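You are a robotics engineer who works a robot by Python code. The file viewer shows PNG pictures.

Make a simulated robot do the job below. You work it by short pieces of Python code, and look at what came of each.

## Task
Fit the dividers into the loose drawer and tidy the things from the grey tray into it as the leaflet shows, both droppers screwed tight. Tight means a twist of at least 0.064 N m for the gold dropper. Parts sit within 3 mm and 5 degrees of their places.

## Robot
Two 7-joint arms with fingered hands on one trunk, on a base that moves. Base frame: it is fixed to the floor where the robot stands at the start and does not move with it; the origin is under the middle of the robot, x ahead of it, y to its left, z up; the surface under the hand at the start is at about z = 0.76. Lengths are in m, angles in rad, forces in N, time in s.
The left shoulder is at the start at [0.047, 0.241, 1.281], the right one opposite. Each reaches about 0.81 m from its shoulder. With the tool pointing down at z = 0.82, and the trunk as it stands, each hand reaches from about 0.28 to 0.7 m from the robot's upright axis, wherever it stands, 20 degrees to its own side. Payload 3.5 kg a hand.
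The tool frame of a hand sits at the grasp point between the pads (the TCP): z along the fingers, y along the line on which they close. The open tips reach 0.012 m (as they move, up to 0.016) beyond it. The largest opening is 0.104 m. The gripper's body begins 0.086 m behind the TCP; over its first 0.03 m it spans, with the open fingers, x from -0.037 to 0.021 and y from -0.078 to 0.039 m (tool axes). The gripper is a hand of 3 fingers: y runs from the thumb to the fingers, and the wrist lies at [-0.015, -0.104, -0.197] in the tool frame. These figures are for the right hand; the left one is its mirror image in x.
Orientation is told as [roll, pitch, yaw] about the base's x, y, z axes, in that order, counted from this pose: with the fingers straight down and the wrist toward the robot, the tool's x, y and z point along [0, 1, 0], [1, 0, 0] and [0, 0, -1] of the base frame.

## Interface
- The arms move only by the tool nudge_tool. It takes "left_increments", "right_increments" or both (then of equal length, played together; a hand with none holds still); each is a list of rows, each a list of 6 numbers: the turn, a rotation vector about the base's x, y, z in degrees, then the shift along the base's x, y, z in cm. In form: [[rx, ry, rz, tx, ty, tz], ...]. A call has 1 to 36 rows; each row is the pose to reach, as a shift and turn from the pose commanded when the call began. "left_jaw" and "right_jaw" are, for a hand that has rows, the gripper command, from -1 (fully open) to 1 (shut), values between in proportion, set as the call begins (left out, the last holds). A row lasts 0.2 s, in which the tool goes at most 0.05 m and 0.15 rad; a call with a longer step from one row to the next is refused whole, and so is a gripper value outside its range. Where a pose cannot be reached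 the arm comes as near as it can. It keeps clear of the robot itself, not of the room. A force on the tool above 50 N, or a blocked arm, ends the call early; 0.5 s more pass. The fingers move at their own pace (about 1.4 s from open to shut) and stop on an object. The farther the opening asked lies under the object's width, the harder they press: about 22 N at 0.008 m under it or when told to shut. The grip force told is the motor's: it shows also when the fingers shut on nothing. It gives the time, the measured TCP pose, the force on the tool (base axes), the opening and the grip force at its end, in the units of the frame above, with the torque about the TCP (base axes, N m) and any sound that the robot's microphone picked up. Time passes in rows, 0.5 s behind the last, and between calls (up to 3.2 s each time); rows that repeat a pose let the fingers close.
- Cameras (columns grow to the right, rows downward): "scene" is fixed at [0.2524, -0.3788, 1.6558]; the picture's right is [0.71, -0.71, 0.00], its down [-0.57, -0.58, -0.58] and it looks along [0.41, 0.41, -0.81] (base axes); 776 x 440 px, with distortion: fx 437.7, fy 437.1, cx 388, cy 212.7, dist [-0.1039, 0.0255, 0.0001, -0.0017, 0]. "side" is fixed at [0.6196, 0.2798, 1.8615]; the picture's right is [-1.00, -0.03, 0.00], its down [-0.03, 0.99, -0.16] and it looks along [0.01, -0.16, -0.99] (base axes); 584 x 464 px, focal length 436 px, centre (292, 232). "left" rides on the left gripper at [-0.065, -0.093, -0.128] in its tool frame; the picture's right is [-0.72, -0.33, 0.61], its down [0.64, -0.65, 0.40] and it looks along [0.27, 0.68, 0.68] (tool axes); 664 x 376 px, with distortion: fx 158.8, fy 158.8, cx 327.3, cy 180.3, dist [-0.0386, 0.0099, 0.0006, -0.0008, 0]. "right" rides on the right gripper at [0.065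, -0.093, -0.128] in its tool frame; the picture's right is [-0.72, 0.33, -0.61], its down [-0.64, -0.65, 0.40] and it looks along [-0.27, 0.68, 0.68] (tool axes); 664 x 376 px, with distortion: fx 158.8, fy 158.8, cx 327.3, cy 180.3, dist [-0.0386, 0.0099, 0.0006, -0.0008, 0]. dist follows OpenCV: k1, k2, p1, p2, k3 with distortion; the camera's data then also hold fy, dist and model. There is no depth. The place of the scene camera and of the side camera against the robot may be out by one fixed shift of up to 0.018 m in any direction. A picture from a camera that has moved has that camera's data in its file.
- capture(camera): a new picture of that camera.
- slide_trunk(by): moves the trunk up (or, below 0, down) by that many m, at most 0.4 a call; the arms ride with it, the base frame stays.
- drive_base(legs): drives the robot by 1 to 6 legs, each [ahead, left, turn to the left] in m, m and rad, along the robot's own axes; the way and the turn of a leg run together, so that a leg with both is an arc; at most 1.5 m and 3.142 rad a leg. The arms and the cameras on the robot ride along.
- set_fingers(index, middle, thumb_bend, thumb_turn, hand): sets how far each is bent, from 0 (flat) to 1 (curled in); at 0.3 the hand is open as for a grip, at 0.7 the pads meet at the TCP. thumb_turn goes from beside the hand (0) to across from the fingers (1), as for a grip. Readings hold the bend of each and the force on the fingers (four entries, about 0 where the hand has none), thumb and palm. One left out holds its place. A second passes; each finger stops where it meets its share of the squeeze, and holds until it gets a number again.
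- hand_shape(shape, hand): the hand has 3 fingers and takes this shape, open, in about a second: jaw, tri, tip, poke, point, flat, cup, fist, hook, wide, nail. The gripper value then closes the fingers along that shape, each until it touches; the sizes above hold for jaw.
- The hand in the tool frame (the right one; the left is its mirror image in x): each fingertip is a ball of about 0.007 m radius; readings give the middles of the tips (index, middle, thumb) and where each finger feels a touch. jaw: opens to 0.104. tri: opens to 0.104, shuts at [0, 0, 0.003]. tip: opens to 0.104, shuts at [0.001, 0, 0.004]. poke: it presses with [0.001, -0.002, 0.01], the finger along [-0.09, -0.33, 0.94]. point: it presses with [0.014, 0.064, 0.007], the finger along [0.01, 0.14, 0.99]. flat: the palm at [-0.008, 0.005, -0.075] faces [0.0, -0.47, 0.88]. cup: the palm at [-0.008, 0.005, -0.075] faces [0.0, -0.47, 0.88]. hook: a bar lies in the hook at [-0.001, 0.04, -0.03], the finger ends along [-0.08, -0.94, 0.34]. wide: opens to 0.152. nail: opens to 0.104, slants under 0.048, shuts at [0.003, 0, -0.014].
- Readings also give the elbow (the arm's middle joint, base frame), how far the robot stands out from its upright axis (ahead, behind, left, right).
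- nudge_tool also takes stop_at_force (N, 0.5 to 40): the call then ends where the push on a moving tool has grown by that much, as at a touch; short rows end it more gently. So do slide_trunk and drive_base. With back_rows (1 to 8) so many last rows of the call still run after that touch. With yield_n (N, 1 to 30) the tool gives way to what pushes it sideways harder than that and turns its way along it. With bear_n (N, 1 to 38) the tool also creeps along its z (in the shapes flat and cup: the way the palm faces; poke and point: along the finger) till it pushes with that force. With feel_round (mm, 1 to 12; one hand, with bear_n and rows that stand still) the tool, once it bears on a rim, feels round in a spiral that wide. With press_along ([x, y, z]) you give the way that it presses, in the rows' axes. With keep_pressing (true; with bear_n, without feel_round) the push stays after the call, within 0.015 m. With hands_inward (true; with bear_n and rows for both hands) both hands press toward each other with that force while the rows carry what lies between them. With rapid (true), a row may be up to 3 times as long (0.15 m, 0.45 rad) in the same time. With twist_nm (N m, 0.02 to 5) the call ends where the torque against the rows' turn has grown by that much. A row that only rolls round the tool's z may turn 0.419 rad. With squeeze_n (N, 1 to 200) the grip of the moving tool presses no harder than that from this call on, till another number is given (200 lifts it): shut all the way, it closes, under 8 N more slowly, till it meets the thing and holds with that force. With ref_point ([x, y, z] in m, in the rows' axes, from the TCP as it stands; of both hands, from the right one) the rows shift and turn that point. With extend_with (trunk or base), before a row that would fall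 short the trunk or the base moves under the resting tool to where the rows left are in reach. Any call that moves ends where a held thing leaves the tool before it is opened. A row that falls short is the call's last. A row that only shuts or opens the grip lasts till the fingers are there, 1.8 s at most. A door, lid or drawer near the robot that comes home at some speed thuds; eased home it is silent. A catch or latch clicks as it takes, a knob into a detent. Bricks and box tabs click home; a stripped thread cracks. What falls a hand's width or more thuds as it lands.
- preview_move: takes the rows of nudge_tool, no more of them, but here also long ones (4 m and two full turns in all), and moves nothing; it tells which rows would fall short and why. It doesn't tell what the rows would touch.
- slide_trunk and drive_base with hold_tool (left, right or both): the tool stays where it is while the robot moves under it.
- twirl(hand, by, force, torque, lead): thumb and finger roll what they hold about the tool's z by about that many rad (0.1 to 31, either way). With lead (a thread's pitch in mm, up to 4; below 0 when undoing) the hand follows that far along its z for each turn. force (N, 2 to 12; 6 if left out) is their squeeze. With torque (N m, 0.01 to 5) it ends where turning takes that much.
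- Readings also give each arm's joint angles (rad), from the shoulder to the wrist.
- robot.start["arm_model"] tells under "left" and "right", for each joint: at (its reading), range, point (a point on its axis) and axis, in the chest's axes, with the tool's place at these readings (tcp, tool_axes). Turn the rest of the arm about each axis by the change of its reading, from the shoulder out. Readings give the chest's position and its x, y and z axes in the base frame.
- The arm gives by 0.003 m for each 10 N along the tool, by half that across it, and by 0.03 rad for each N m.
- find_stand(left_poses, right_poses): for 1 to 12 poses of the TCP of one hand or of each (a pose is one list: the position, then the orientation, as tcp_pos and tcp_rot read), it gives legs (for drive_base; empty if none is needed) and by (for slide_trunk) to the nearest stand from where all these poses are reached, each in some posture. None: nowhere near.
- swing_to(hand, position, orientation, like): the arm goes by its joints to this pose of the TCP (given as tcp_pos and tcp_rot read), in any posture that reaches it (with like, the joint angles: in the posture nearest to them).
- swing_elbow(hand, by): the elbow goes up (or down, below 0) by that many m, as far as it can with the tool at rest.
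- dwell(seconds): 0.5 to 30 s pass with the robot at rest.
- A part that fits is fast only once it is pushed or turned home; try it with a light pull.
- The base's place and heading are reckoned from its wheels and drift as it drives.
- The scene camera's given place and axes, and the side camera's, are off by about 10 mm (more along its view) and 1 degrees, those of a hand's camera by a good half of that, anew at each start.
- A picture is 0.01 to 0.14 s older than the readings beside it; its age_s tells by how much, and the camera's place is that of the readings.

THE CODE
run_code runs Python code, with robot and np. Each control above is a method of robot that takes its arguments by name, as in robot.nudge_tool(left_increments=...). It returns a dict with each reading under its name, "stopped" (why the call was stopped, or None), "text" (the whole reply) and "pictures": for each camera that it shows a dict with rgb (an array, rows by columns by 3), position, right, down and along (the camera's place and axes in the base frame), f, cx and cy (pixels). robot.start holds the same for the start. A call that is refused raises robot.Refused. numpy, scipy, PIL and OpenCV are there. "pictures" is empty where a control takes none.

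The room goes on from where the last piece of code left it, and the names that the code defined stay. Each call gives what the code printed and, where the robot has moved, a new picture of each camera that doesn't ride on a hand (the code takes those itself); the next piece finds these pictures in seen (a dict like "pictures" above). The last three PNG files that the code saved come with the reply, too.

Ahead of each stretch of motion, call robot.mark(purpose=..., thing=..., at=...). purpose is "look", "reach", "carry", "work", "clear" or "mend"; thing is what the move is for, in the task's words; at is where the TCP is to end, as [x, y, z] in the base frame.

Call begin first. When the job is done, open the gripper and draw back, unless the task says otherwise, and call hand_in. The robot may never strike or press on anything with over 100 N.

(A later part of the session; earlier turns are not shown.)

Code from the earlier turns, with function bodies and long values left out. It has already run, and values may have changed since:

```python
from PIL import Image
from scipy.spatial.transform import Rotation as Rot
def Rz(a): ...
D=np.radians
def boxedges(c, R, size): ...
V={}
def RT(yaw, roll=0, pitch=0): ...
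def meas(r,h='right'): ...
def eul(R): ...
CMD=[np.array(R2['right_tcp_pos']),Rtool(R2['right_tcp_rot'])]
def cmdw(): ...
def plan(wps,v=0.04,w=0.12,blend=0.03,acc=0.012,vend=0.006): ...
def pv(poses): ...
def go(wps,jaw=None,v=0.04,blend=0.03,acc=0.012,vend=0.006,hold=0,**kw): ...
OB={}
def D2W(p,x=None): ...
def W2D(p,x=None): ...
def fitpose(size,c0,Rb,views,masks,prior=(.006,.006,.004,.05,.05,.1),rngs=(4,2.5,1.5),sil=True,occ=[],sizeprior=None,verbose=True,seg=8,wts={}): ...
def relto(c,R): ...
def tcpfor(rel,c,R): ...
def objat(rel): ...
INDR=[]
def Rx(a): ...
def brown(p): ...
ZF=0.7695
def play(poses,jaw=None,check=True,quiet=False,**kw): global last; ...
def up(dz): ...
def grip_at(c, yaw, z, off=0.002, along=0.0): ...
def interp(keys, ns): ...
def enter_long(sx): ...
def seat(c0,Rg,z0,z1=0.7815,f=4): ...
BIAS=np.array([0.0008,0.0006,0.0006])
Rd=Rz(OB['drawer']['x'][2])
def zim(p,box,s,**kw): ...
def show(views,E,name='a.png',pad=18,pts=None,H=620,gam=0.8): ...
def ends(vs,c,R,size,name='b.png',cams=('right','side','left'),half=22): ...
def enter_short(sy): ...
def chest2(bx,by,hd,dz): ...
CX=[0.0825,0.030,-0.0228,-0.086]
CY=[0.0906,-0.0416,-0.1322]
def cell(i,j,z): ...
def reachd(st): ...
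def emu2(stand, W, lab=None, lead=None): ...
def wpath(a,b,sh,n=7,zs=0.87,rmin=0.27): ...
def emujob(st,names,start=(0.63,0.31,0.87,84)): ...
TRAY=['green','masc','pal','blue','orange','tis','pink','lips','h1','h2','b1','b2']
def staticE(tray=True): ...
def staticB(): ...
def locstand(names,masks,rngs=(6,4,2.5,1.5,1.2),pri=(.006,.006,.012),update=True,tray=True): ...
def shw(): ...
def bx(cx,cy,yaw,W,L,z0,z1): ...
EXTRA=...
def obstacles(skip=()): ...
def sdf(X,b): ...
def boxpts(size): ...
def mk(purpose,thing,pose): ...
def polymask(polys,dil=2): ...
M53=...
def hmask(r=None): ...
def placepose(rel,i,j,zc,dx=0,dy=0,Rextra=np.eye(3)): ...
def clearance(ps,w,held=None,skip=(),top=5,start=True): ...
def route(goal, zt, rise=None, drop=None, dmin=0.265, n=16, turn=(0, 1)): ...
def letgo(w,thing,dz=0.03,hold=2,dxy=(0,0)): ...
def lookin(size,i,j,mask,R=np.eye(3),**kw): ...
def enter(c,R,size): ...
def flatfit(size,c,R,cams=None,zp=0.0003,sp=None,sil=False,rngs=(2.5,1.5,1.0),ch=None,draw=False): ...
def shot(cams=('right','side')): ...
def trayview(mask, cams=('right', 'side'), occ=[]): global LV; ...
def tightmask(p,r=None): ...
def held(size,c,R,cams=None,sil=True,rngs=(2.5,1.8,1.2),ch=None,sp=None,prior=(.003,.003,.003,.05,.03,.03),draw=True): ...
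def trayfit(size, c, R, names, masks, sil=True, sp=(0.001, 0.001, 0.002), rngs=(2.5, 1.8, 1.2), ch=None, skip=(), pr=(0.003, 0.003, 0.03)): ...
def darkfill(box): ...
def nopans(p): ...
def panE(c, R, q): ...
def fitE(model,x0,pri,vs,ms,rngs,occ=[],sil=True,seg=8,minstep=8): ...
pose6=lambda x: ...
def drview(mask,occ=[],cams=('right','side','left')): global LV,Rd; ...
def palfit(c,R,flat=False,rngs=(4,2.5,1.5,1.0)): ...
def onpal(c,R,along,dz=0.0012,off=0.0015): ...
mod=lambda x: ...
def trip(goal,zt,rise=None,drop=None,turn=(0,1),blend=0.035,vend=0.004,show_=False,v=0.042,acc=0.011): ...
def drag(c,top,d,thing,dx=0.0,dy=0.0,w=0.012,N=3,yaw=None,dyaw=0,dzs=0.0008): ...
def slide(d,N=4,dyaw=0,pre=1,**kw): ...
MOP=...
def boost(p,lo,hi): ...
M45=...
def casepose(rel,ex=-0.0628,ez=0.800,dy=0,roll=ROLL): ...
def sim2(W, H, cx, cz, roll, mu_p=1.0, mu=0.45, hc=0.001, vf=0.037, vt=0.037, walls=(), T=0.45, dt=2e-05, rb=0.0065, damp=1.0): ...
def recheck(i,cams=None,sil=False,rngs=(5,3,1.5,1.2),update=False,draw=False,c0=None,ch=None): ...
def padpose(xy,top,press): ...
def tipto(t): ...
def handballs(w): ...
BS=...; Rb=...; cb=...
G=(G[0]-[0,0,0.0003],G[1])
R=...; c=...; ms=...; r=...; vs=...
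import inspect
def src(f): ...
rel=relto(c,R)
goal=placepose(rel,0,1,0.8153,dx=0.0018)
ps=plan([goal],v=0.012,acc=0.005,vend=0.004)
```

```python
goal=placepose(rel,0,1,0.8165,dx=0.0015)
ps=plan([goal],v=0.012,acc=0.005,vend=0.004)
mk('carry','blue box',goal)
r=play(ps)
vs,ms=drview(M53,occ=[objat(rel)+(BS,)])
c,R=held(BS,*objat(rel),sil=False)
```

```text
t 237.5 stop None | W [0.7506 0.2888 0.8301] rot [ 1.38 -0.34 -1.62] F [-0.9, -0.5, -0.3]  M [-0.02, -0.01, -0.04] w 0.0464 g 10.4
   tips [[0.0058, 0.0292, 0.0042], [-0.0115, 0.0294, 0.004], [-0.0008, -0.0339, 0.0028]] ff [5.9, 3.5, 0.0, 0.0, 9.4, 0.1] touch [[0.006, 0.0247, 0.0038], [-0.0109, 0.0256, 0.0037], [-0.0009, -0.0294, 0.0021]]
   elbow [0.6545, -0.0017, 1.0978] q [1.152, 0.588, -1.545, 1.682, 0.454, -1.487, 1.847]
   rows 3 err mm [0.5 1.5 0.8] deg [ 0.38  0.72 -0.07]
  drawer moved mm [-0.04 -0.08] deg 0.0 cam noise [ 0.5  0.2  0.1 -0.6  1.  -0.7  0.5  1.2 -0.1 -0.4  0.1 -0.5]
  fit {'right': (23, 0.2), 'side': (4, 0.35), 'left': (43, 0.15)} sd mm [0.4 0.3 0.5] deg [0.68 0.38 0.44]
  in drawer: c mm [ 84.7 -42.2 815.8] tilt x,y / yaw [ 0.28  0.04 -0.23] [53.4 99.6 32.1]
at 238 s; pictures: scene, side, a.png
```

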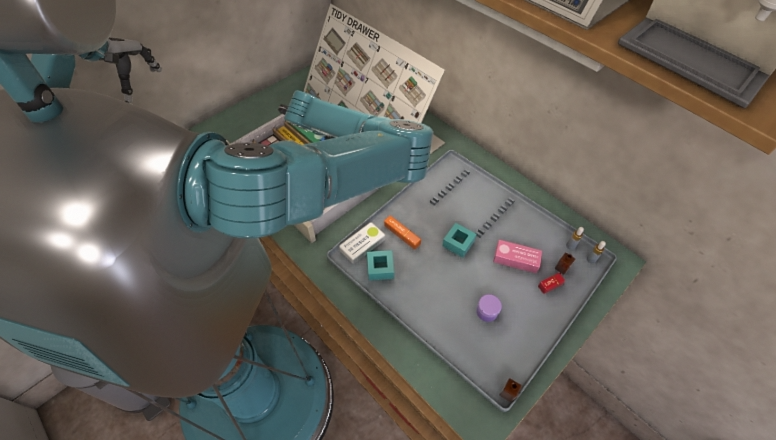

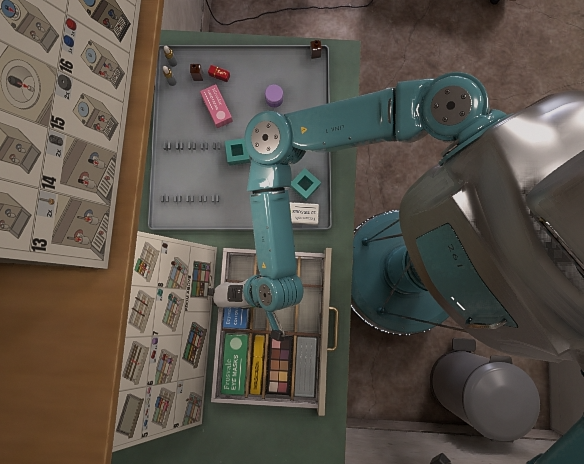

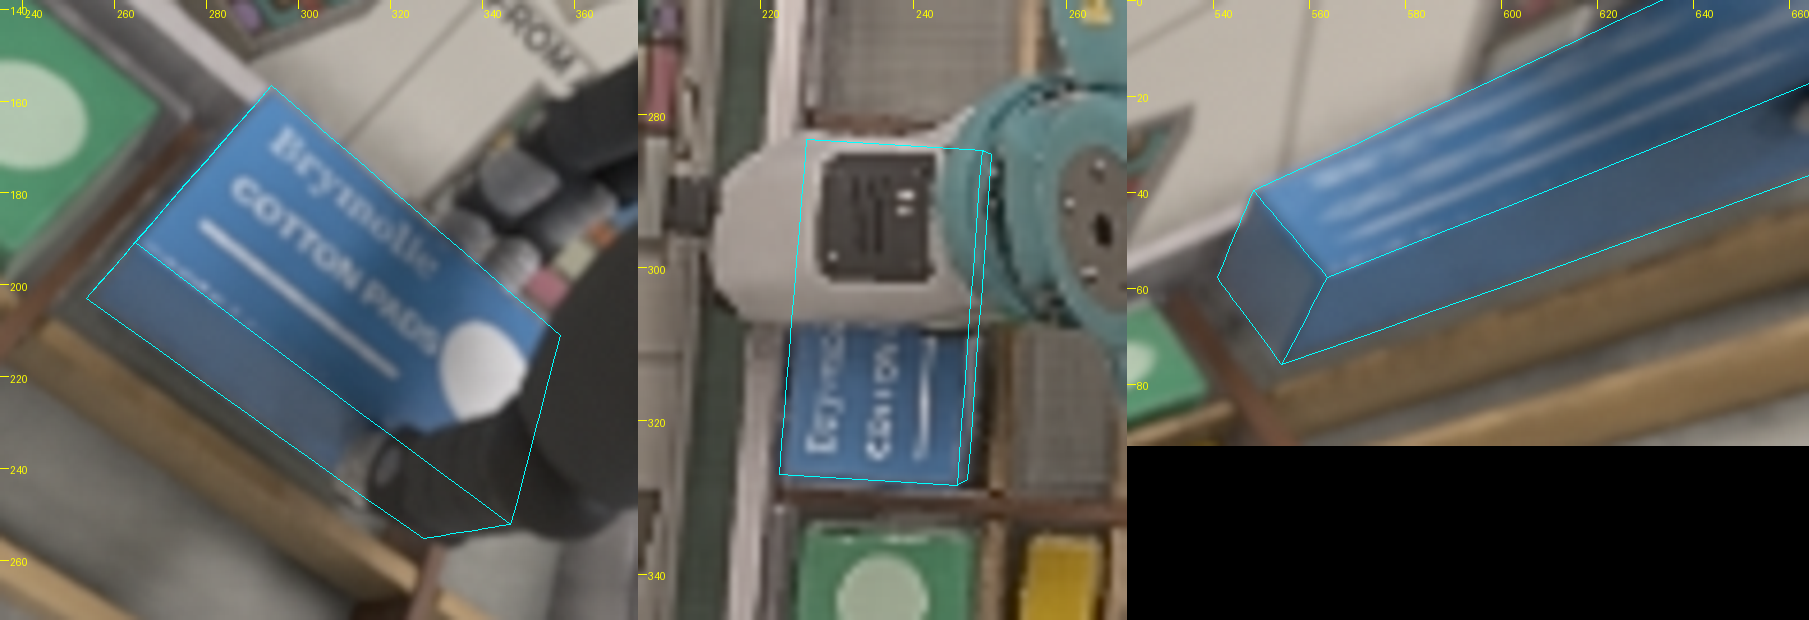

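```python
r=letgo(0.061,'blue box',dz=0.028)
vs,ms=drview(MOP if False else M53,occ=[(D2W(np.array([CX[0],CY[1],ZF+BS[2]/2])),Rd,BS)])
c,R=flatfit(BS,D2W(np.array([CX[0],CY[1],ZF+BS[2]/2])),Rd,rngs=(4,2.5,1.5,1.0),draw=True)
```

```text
t 239.8 stop None | W [0.7495 0.2868 0.8572] rot [ 1.38 -0.34 -1.56] F [0.2, 1.4, 0.8]  M [0.0, 0.02, 0.0] w 0.0619 g 0.0
   tips [[0.0061, 0.0386, 0.0042], [-0.0106, 0.0377, 0.0043], [-0.0005, -0.0398, 0.0032]] ff [0.0, 0.1, 0.0, 0.0, 0.1, 0.0] touch [None, None, None]
   elbow [0.66, -0.0037, 1.1069] q [1.187, 0.611, -1.51, 1.745, 0.49, -1.546, 1.822]
   rows 5 err mm [-0.6 -0.5 -0.1] deg [ 0.38  0.72 -0.02]
  drawer moved mm [0.09 0.02] deg 0.01 cam noise [ 1.   1.2  0.  -1.3  0.9 -1.5  0.5  1.1 -0.1 -0.4  0.1 -0.5]
  fit {'right': (4, 0.23), 'side': (3, 0.2), 'left': (29, 0.12)} sd mm [0.3 0.4 0.3] deg [0.06 0.06 0.53]
  in drawer: c mm [ 80.2 -42.4 785.5] tilt x,y / yaw [ 0.    0.   -1.74] [53.4 99.6 32.1]
at 240 s; pictures: scene, side, a.png
```

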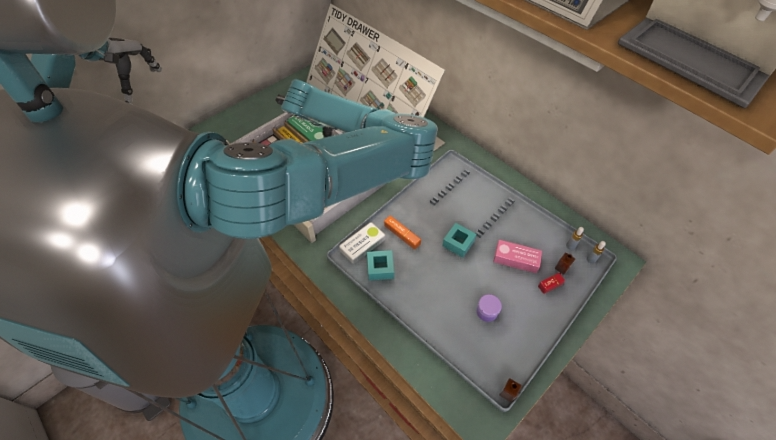

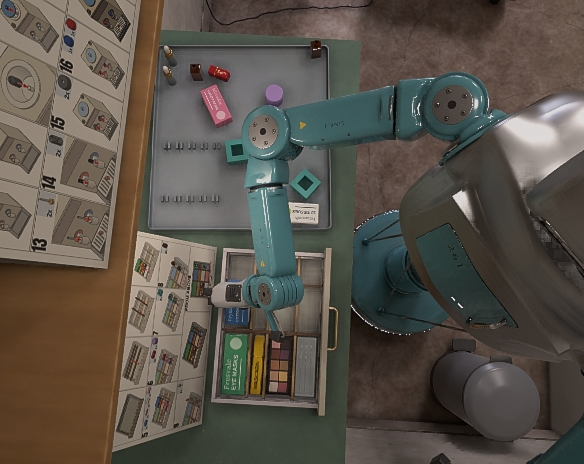

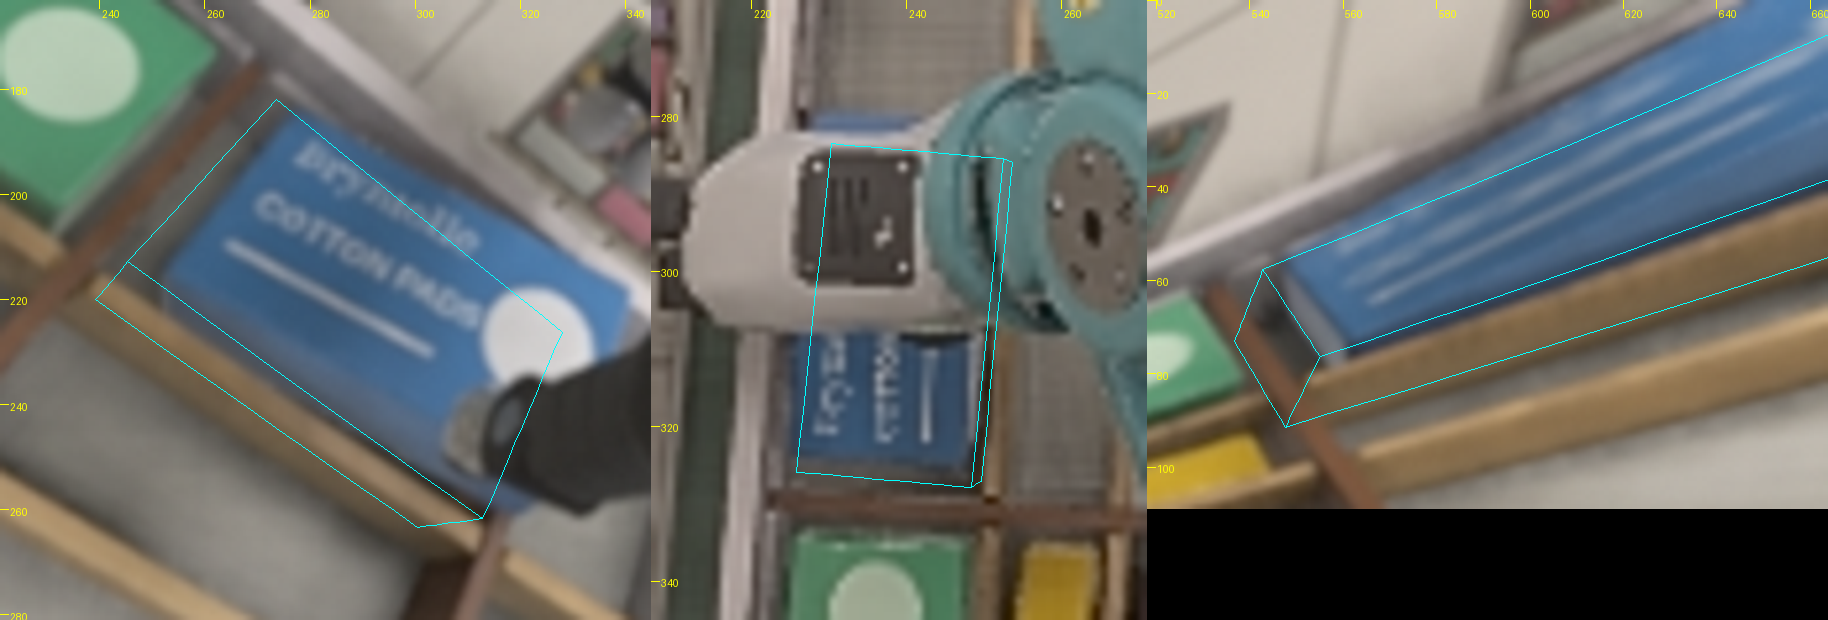

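```python
c0=D2W(np.array([CX[0]+0.001,CY[1]-0.009,ZF+0.016+0.0135]));R0b=Rd@Rx(-15.5)
c,R=held(BS,c0,R0b,sil=False,rngs=(6,4,2.5,1.5,1.2),prior=(.004,.006,.005,.1,.05,.05))
print(np.array([W2D(q) for q in boxpts(BS)@R.T+c]).min(0),np.array([W2D(q) for q in boxpts(BS)@R.T+c]).max(0))
for sx in(-1,1):
  for sy in(-1,1):
    for sz in(-1,1): print((sx,sy,sz),(W2D(c+R@(BS/2*[sx,sy,sz]))*1000).round(1))
print([( (q[0]*1000).round(1),(q[2]*1000).round(1)) for q in INDR])
```

```text
fit {'right': (26, 0.3), 'side': (4, 0.13), 'left': (32, 0.16)} sd mm [0.3 0.2 0.5] deg [0.65 0.67 0.41]
  in drawer: c mm [ 85. -51. 799.] tilt x,y / yaw [-17.16  -2.65  -0.12] [53.4 99.6 32.1]
[ 0.0569 -0.1034  0.7677] [0.1132 0.0014 0.8302]
(-1, -1, -1) [  58.3 -103.3  797.1]
(-1, -1, 1) [ 56.9 -93.8 827.7]
(-1, 1, -1) [ 59.8  -8.1 767.7]
(-1, 1, 1) [ 58.4   1.4 798.4]
(1, -1, -1) [ 111.6 -103.4  799.6]
(1, -1, 1) [110.2 -93.9 830.2]
(1, 1, -1) [113.2  -8.2 770.2]
(1, 1, 1) [111.8   1.3 800.8]
Traceback (most recent call last):
  File "code165", line 8, in <module>
    print([( (q[0]*1000).round(1),(q[2]*1000).round(1)) for q in INDR])
                                  ^^^^^^^^^^^^^^^^^
AttributeError: 'list' object has no attribute 'round'. Did you mean: 'count'?
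at 240 s; pictures: a.png
```

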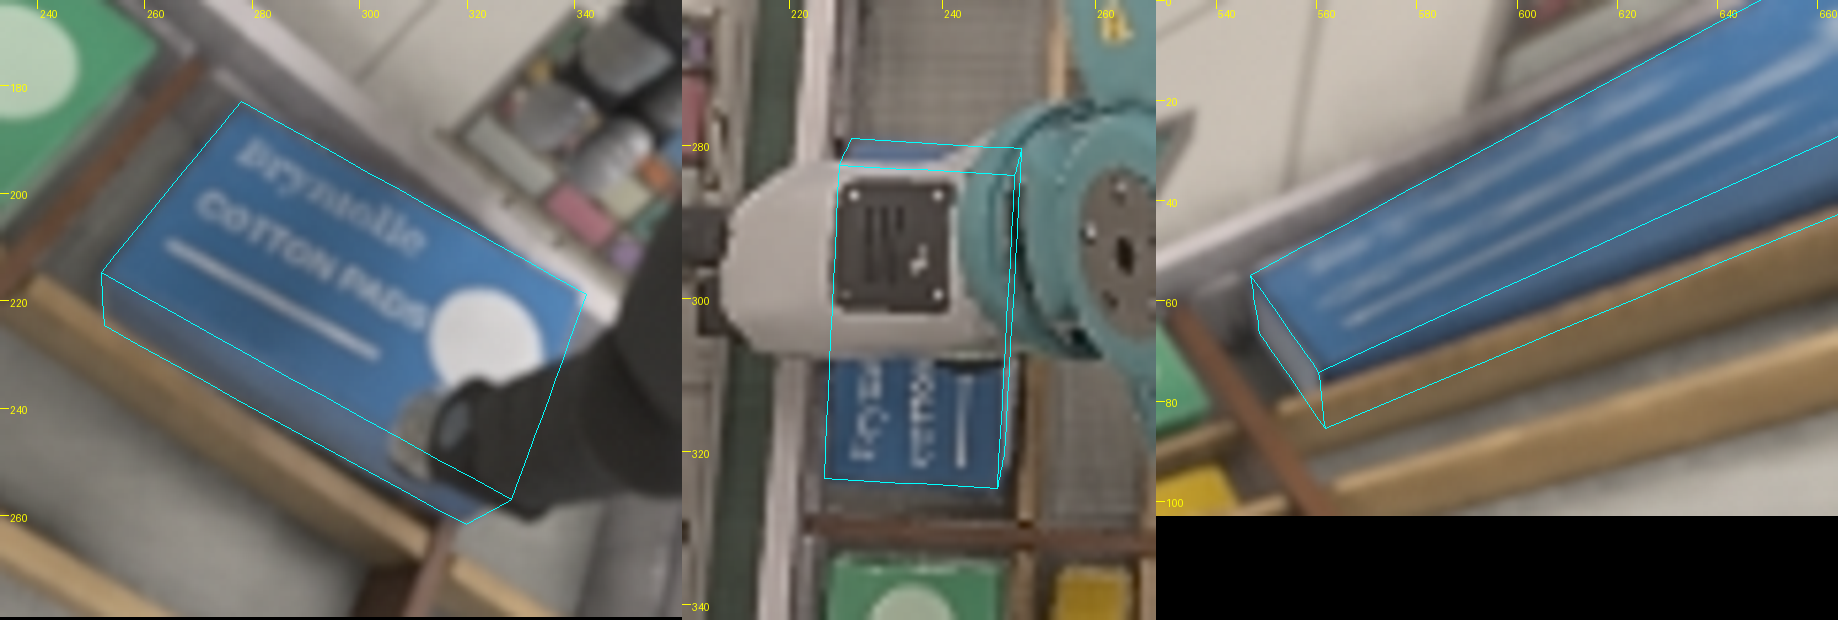

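```python
c,R=held(BS,c,Rd@Rx(-16.3),sil=False,rngs=(2.5,1.5,1.2),prior=(.003,.003,.003,.03,.002,.03),draw=False)
EXTRA['blue']=(c,R,BS)
print([((np.array(q[0])*1000).round(1),(np.array(q[2])*1000).round(1)) for q in INDR[:5]])
TIP40=np.array([0.006,0.027,0.004])
def tippose(d,yaw=None,tip=TIP40):
    Q=RT(np.degrees(OB['drawer']['x'][2]) if yaw is None else yaw);return D2W(np.array(d))-Q@tip,Q
g0=tippose([0.0845,-0.1135,0.8062]);print(g0[0],W2D(g0[0]))
ps=plan([(g0[0]+[0.003,0,0.04],g0[1]),g0],v=0.03,acc=0.01,vend=0.004,blend=0.025)
print(len(ps),pv(ps));clearance(ps,0.04,top=6);clearance(ps[:3],0.06,top=3)
```

```text
fit {'right': (25, 0.15), 'side': (4, 0.1), 'left': (29, 0.2)} sd mm [0.3 0.2 0.5] deg [0.63 0.11 0.43]
  in drawer: c mm [ 84.5 -51.2 799.9] tilt x,y / yaw [-15.62  -0.01   0.6 ] [53.4 99.6 32.1]
[(array([ 49.3,   0. , 782.8]), array([  5. , 333.5,  26.5])), (array([ 10.5,   0. , 782.8]), array([  5. , 333.5,  26.5])), (array([-56.1,   0. , 782.8]), array([  5. , 333.5,  26.5])), (array([  0. ,  15.9, 782.8]), array([  5. , 233. ,  26.5])), (array([  0. , -99.4, 782.8]), array([  5. , 233. ,  26.5]))]
[0.7199 0.2275 0.8102] [ 0.0575 -0.1195  0.8102]
6 every row is in reach
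  clearance [('hand/blue', 3.9, 6), ('hand/in4', 6.5, 6), ('hand/in1', 11.4, 6), ('hand/in0', 12.7, 6), ('hand/wall1', 12.8, 6), ('hand/wall4', 19.0, 6), ('hand/leaflet', 63.0, 6)]
  clearance [('hand/blue', 9.6, 3), ('hand/wall1', 25.2, 3), ('hand/wall4', 39.3, 3), ('hand/leaflet', 58.5, 1)]
at 240 s; pictures: scene, side
```

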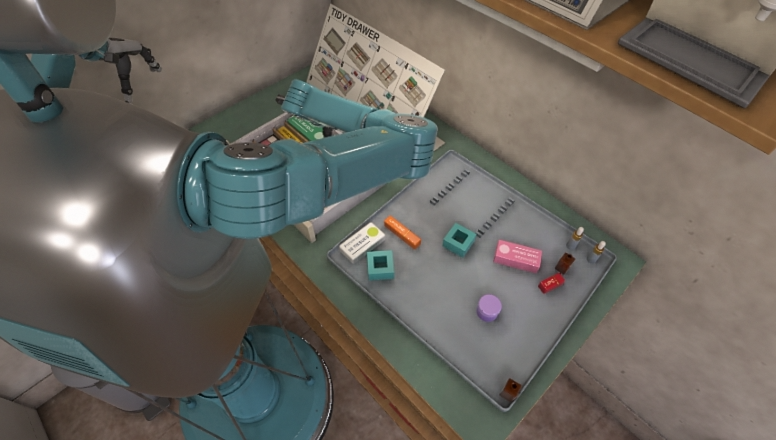

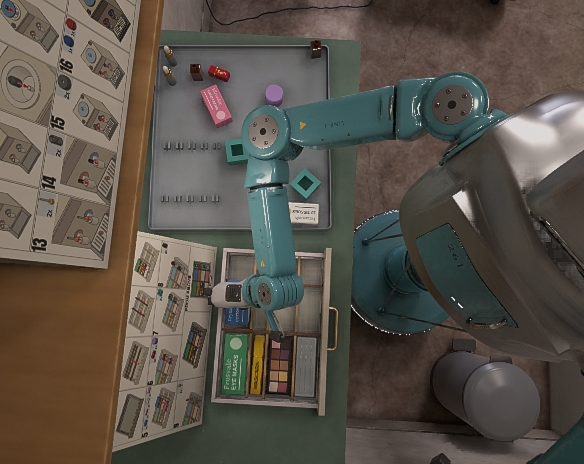

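```python
mk('mend','blue box',g0)
r=play(ps,jaw=0.04)
def tipsD(r):
    p,Q=meas(r);return (np.array([W2D(p+Q@np.array(t)) for t in r['right_fingertips']])*1000).round(1)
print(tipsD(r))
vs,ms=drview(M45,occ=[(c,R,BS)])
c,R=held(BS,c,R,sil=False,prior=(.003,.003,.003,.03,.002,.03))
```

```text
t 241.4 stop None | W [0.7184 0.2267 0.8098] rot [ 0.29  0.63 -1.44] F [0.3, -0.1, 0.0]  M [-0.01, 0.01, 0.0] w 0.0376 g 0.1
   tips [[0.0067, 0.0265, 0.0044], [-0.0111, 0.0275, 0.0046], [-0.0001, -0.0289, 0.0037]] ff [0.1, 0.0, 0.1, 0.0, 0.0, 0.1] touch [None, None, None]
   elbow [0.6525, -0.0547, 1.0909] q [1.066, 0.742, -1.576, 1.878, 0.387, -1.504, 1.913]
   rows 6 err mm [-1.6 -0.8 -0.4] deg [ 0.3   0.62 -0.02]
[[  82.4 -113.7  805.1]
 [  83.4 -131.5  804.8]
 [  27.  -120.4  806.4]]
  drawer moved mm [-0.09  0.05] deg -0.02 cam noise [-0.2  0.1  0.4 -0.2  0.6  0.2  0.4  1.2  0.1 -0.4  0.2 -0.5]
  fit {'right': (37, 0.13), 'side': (16, 0.18), 'left': (44, 0.2)} sd mm [0.3 0.1 0.3] deg [0.39 0.11 0.32]
  in drawer: c mm [ 84.2 -50.6 800.4] tilt x,y / yaw [-17.5   -0.09  -0.03] [53.4 99.6 32.1]
at 241 s; pictures: scene, side, a.png
```

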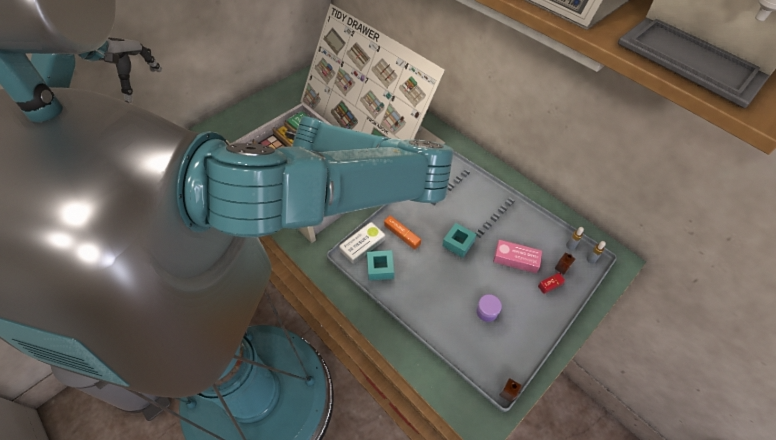

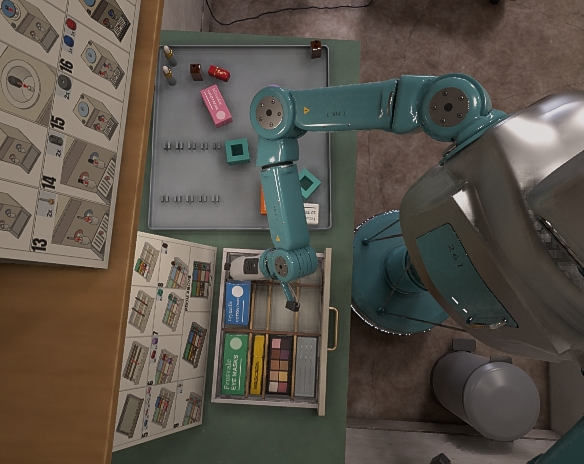

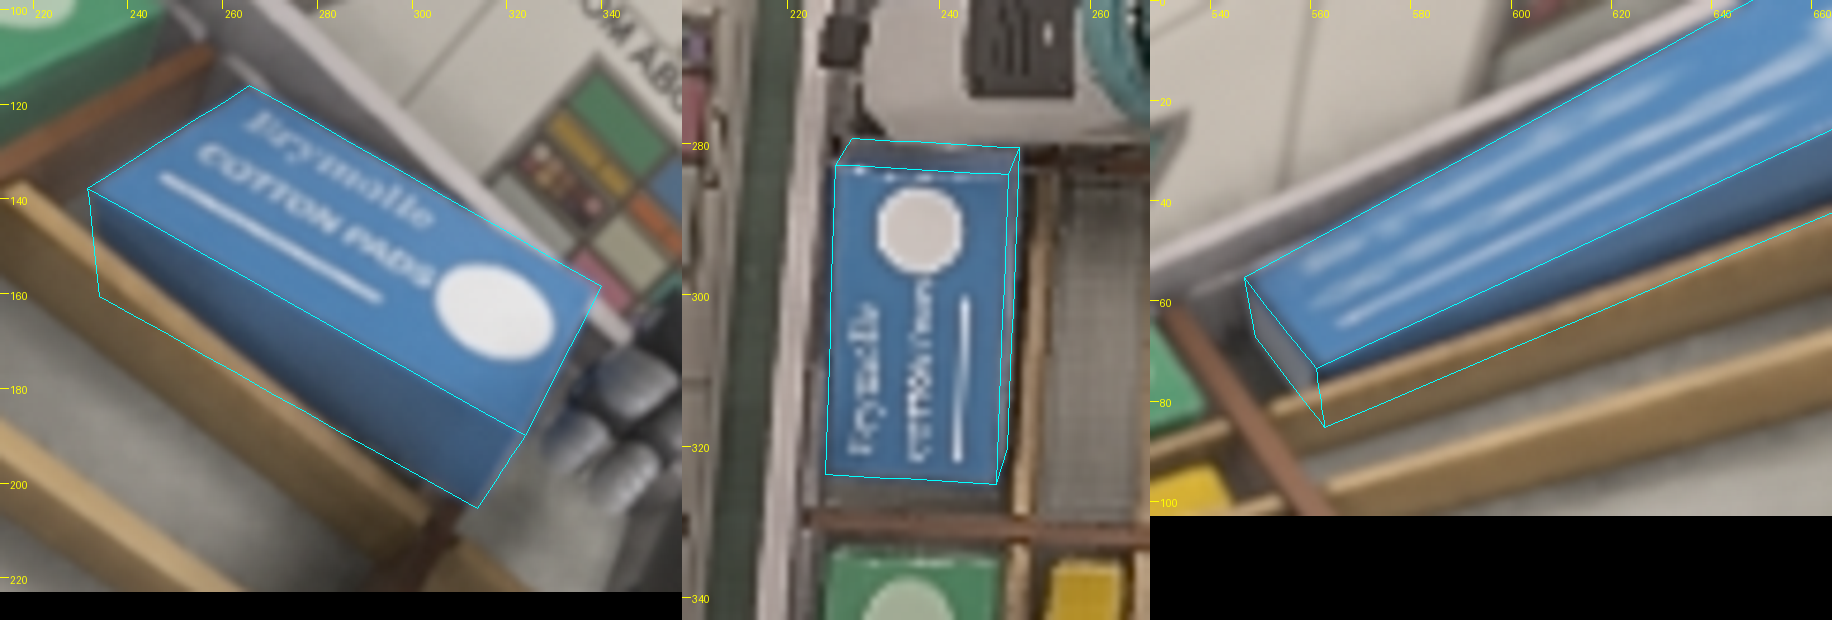

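```python
p,Q=cmdw()
g1=(p+Rd@[-0.001,0.0140,0.0008],Q)
mk('mend','blue box',g1)
ps=[(p+Rd@[0,0.003,0.0008],Q)]+[(p+Rd@[-0.001*s,0.003+0.011*s,0.0008],Q) for s in (0.25,0.5,0.75,1)]
r=play(ps);print(tipsD(r))
vs,ms=drview(M45,occ=[(c,R,BS)])
c,R=flatfit(BS,D2W(np.array([0.084,-0.044,ZF+BS[2]/2])),Rd,rngs=(4,2.5,1.5,1.0),draw=True)
```

```text
t 242.7 stop None | W [0.7184 0.2424 0.8106] rot [ 0.29  0.63 -1.44] F [0.1, -0.6, 0.0]  M [0.01, -0.02, -0.01] w 0.0376 g 0.0
   tips [[0.0067, 0.0265, 0.0044], [-0.0111, 0.0275, 0.0046], [-0.0001, -0.0289, 0.0037]] ff [0.2, 0.1, 0.0, 0.0, 0.0, 0.0] touch [None, None, None]
   elbow [0.647, -0.04, 1.0897] q [1.072, 0.698, -1.567, 1.845, 0.394, -1.518, 1.906]
   rows 5 err mm [-0.9  0.8 -0.4] deg [ 0.3   0.62 -0.02]
[[  82.1  -98.   805.9]
 [  83.1 -115.8  805.6]
 [  26.7 -104.8  807.2]]
  drawer moved mm [ 0.02 -0.03] deg 0.0 cam noise [ 0.3  0.   0.2 -0.1  0.9 -0.3  0.4  1.2  0.  -0.4  0.2 -0.5]
  fit {'right': (29, 0.11), 'side': (14, 0.51), 'left': (38, 0.12)} sd mm [0.2 0.2 0.2] deg [0.06 0.06 0.26]
  in drawer: c mm [ 82.9 -44.2 785.8] tilt x,y / yaw [ 0.  -0.   0.3] [53.4 99.6 32.1]
at 243 s; pictures: scene, side, a.png
```

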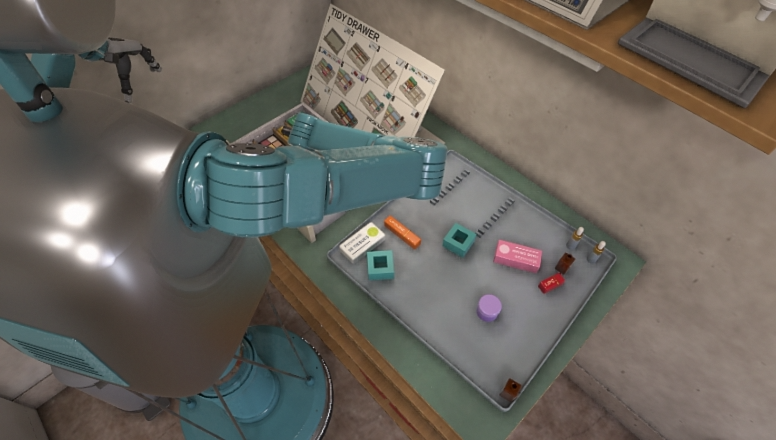

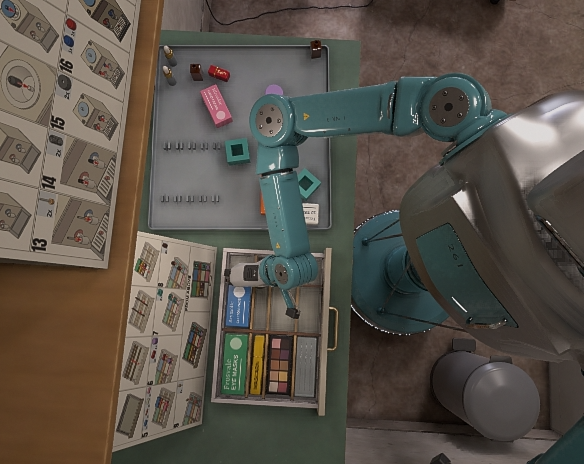

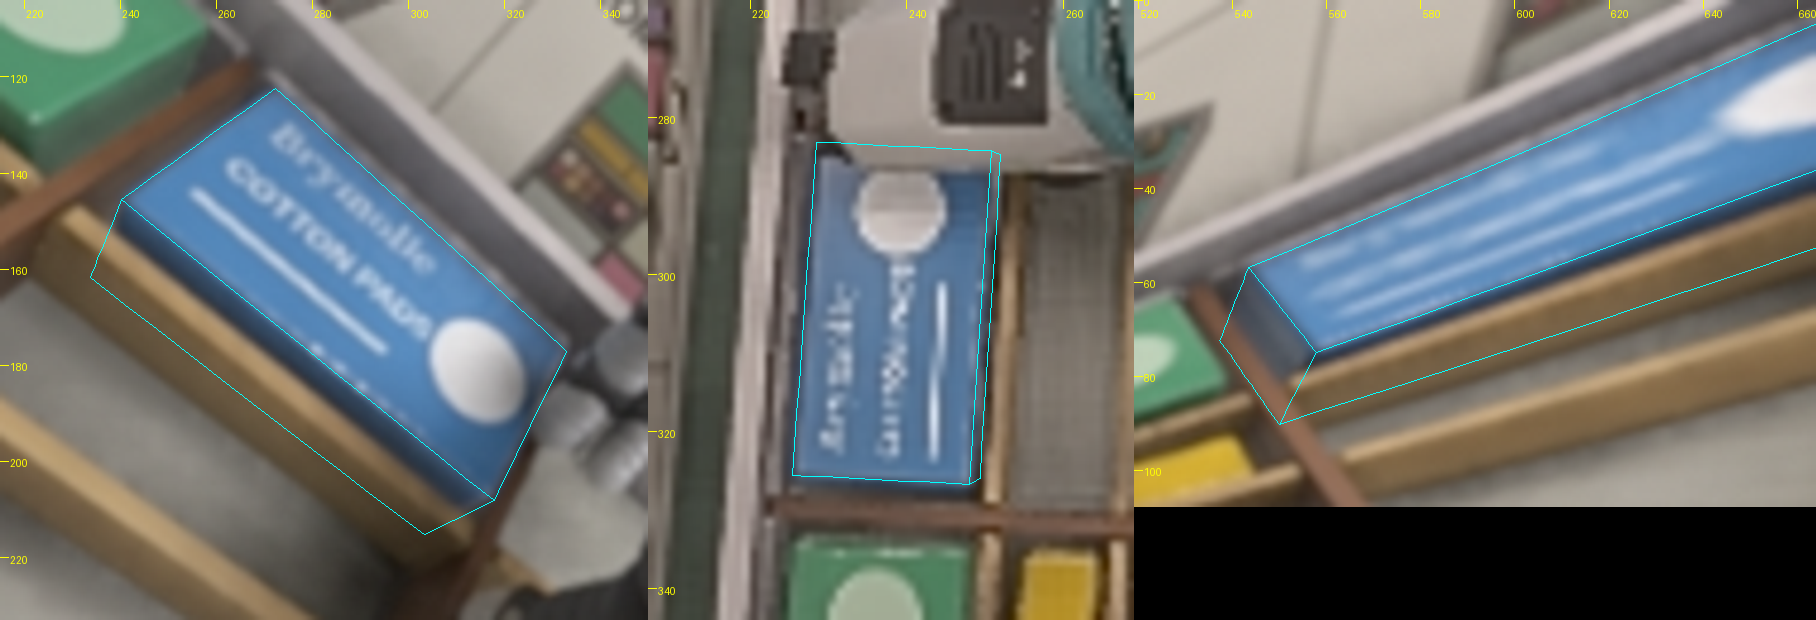

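```python
del EXTRA['blue']
p,Q=cmdw();g1=(p+Rd@[0,0.0026,-0.0002],Q)
mk('mend','blue box',g1)
up=(p+Rd@[0,-0.012,0.03],Q)
ps=[(p+Rd@[0,0.0015,-0.0002],Q),g1,g1,(p+Rd@[0,-0.001,0.004],Q),(p+Rd@[0,-0.005,0.016],Q),up]
r=play(ps);print(tipsD(r))
vs,ms=drview(M45,occ=[(c,R,BS)])
c,R=flatfit(BS,D2W(np.array([0.083,-0.042,ZF+BS[2]/2])),Rd,rngs=(3,2,1.5,1.0),draw=True)
```

```text
t 244.3 stop None | W [0.7181 0.2278 0.8415] rot [ 0.29  0.57 -1.44] F [0.4, 0.0, -0.4]  M [0.0, 0.01, -0.03] w 0.0376 g 0.0
   tips [[0.0067, 0.0265, 0.0044], [-0.0111, 0.0275, 0.0046], [-0.0001, -0.0289, 0.0037]] ff [0.0, 0.0, 0.0, 0.0, 0.0, 0.1] touch [None, None, None]
   elbow [0.6555, -0.0578, 1.1063] q [1.124, 0.766, -1.557, 1.958, 0.445, -1.571, 1.899]
   rows 6 err mm [-0.9 -1.8  0.5] deg [ 0.3   0.57 -0.02]
[[  82.2 -112.6  836.9]
 [  83.2 -130.4  836.6]
 [  26.8 -119.4  838.1]]
  drawer moved mm [-0.    0.02] deg 0.02 cam noise [ 0.5 -0.1  0.3 -0.   0.9 -0.1  0.5  1.2 -0.2 -0.4  0.1 -0.5]
  fit {'right': (28, 0.17), 'side': (19, 0.4), 'left': (38, 0.1)} sd mm [0.2 0.2 0.2] deg [0.06 0.06 0.24]
  in drawer: c mm [ 82.7 -41.8 785.9] tilt x,y / yaw [0.   0.01 0.38] [53.4 99.6 32.1]
at 244 s; pictures: scene, side, a.png
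```

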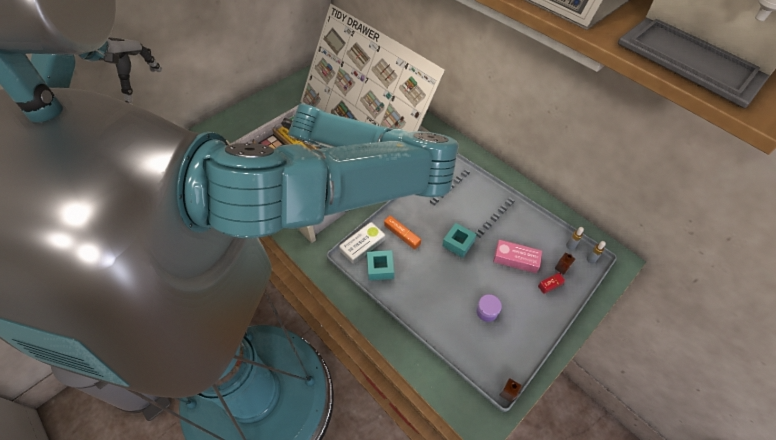

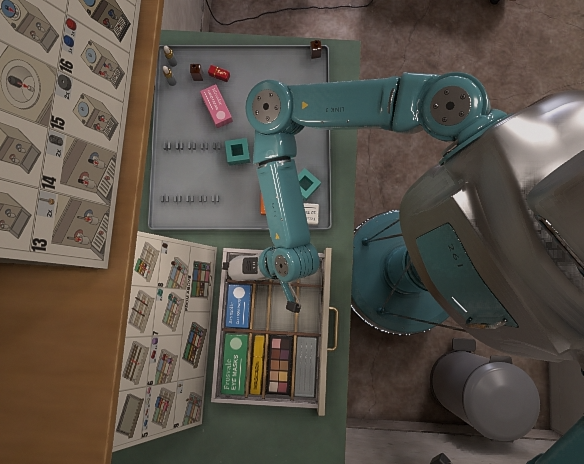

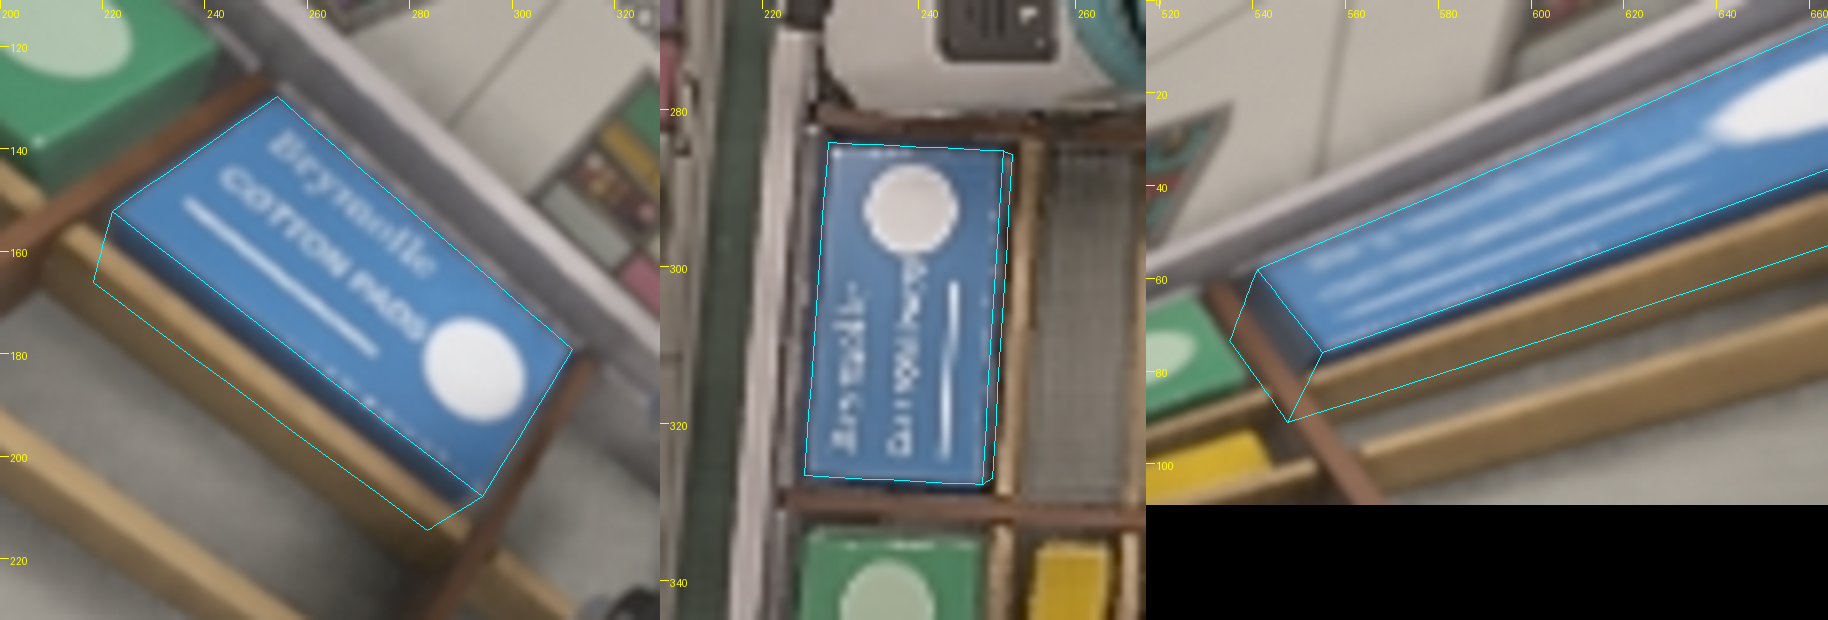

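```python
enter(c,R,BS)
print(OB['orange']['x'],OB['orange']['b'](OB['orange']['x']))
g=grip_at((0.6944,0.0276),1.6,0.815,along=0.001)
ps=trip(g,0.848,rise=0.8415,drop=0.84,show_=True)
clearance(ps,0.04)
g2=grip_at((0.6944,0.0276),1.6,0.7835,along=0.001)
clearance([g,g2],0.04,start=False,top=6)
```

```text
[0.6944 0.0276 0.0274 0.0221 0.0989 0.7676 0.7873] [(array([0.6944, 0.0276, 0.7774]), array([[ 0.9996, -0.0274,  0.    ],
       [ 0.0274,  0.9996,  0.    ],
       [ 0.    ,  0.    ,  1.    ]]), array([0.0221, 0.0989, 0.0197]))]
  dmin 0.262 rows 9 xmax 0.718 every row is in reach
[[718. 219. 843.  -1.]
 [716. 199. 846.  -1.]
 [712. 167. 848.  -0.]
 [707. 127. 848.   0.]
 [703.  87. 848.   1.]
 [699.  53. 844.   1.]
 [697.  32. 833.   2.]
 [696.  29. 819.   2.]
 [696.  29. 815.   2.]]
  clearance [('hand/wall3', 18.7, 3), ('hand/orange', 21.1, 9), ('hand/tis', 21.3, 9), ('hand/in9', 32.5, 1), ('hand/wall1', 33.0, 1), ('hand/leaflet', 79.7, 1)]
  clearance [('hand/tray', 3.5, 1), ('hand/orange', 6.9, 1), ('hand/tis', 12.0, 1), ('hand/h2', 32.1, 1), ('hand/h1', 68.1, 1), ('hand/rimL', 71.5, 1), ('hand/leaflet', 134.8, 1)]
at 244 s; pictures: scene, side
```

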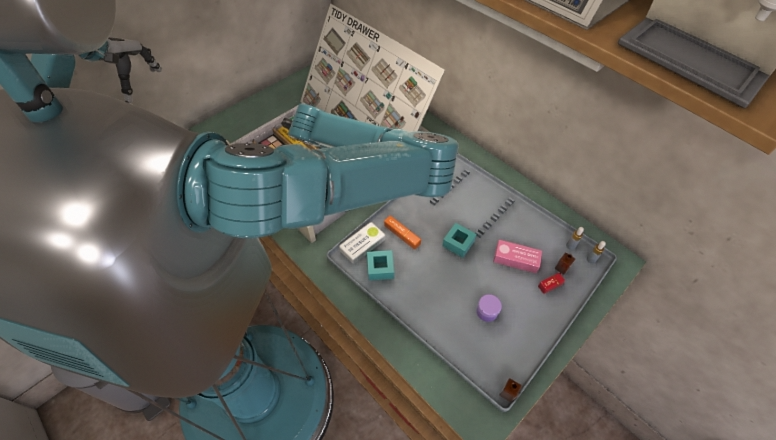

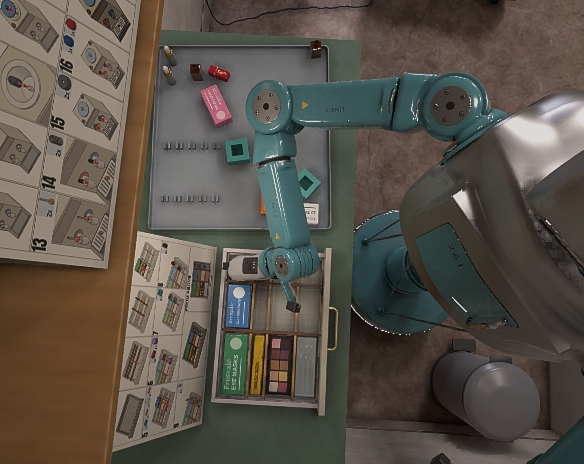

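```python
mk('reach','orange lip gloss',g2)
r=play(ps)
vs,ms=trayview(M45,cams=('right','side','scene'))
n=LV[2]
OS=np.array([0.0221,0.0989,0.0197])
c,R,OS=trayfit(OS,(0.6944,0.0276),Rz(0.0274),[n+'r'],{n+'r':M45},skip=('orange',))
show({'right':vs['right']},boxedges(c,R,OS))
Image.fromarray(V[n+'r']['rgb']).resize((1328,752),Image.LANCZOS).save('b.png')
```

```text
t 246.5 stop None | W [0.6973 0.0276 0.8141] rot [0.17 0.63 1.42] F [-0.1, -0.2, -0.6]  M [-0.02, 0.03, 0.0] w 0.0376 g 0.2
   tips [[0.0067, 0.0265, 0.0044], [-0.0111, 0.0275, 0.0046], [-0.0001, -0.0289, 0.0037]] ff [0.0, 0.0, 0.0, 0.1, 0.0, 0.0] touch [None, None, None]
   elbow [0.5891, -0.2209, 1.1735] q [0.897, 1.395, -1.667, 2.244, 0.145, -1.166, 1.948]
   rows 9 err mm [ 1.  -1.  -0.9] deg [ 0.16  0.63 -0.18]
odo [0.5  1.16 1.51] sd [0.53 0.53 0.86] nz [-0.3  0.5 -0.5 -0.3  0.4 -0.9] [(280, 0.16)]
  c [695.   27.7 776.8] yaw 1.52 size [22.  98.9 19.5] sd [ 0.5  0.6 10.9  0.8  1.   1.2] {'v82_r': (13, 0.41)}
Traceback (most recent call last):
  File "code171", line 9, in <module>
    Image.fromarray(V[n+'r']['rgb']).resize((1328,752),Image.LANCZOS).save('b.png')
                    ~~~~~~~~^^^^^^^
KeyError: 'rgb'
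at 247 s; pictures: scene, side, a.png
```

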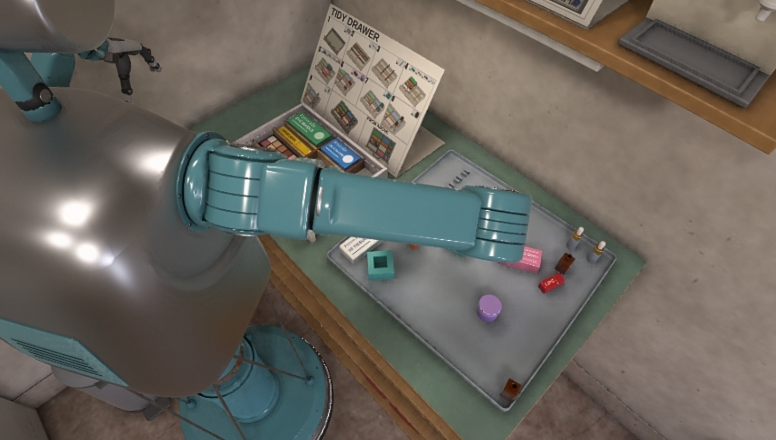

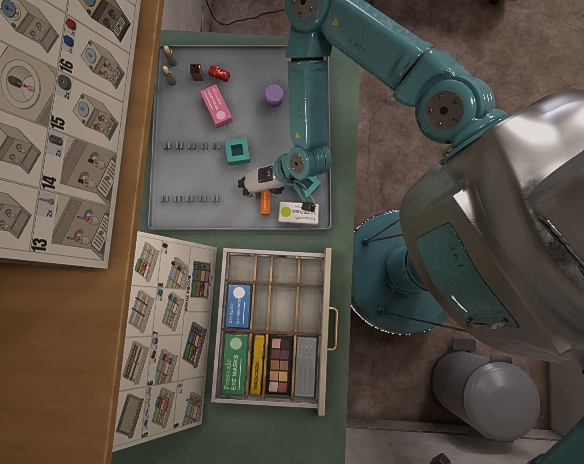

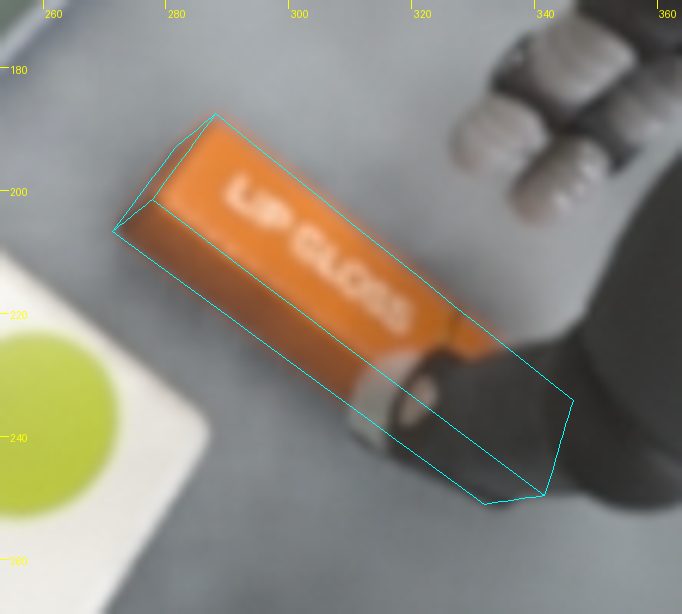

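```python
c=np.array([0.6947,0.0277,0.7770]);R=Rz(D(1.55));OS=np.array([0.022,0.0989,0.0197])
g2=grip_at(c,1.6,0.7838,off=0.001,along=0.0015)
mk('reach','orange lip gloss',g2)
r=play(plan([g2],v=0.02,acc=0.008,vend=0.004))
r=play([g2]*3,jaw=0.0,squeeze_n=10)
```

```text
t 247.8 stop None | W [0.6937 0.0279 0.784 ] rot [0.17 0.63 1.42] F [-0.1, 0.1, 0.7]  M [0.0, -0.05, 0.02] w 0.0376 g 0.1
   tips [[0.0067, 0.0265, 0.0044], [-0.0111, 0.0275, 0.0046], [-0.0001, -0.0289, 0.0037]] ff [0.0, 0.1, 0.0, 0.0, 0.1, 0.0] touch [None, None, None]
   elbow [0.5919, -0.2079, 1.157] q [0.841, 1.325, -1.682, 2.154, 0.077, -1.14, 2.005]
   rows 4 err mm [-1.9 -1.3  0.2] deg [ 0.16  0.63 -0.18]
t 249.3 stop None | W [0.6939 0.028  0.7841] rot [0.17 0.63 1.42] F [-0.8, 0.6, -0.5] [0.21, -0.05, 0.15] M [0.02, -0.01, -0.02] w 0.0169 g 10.2
   tips [[0.0065, 0.0147, 0.0049], [-0.0122, 0.0163, 0.0036], [-0.0001, -0.0173, 0.0034]] ff [7.3, 3.1, 0.0, 0.0, 10.5, 0.1] touch [[0.0061, 0.0115, 0.0045], [-0.012, 0.0107, 0.0043], [0.0003, -0.0123, 0.0033]]
   elbow [0.5919, -0.2079, 1.157] q [0.841, 1.325, -1.682, 2.154, 0.077, -1.14, 2.005]
   rows 3 err mm [-1.7 -1.2  0.3] deg [ 0.16  0.63 -0.18]
at 249 s; pictures: scene, side
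```

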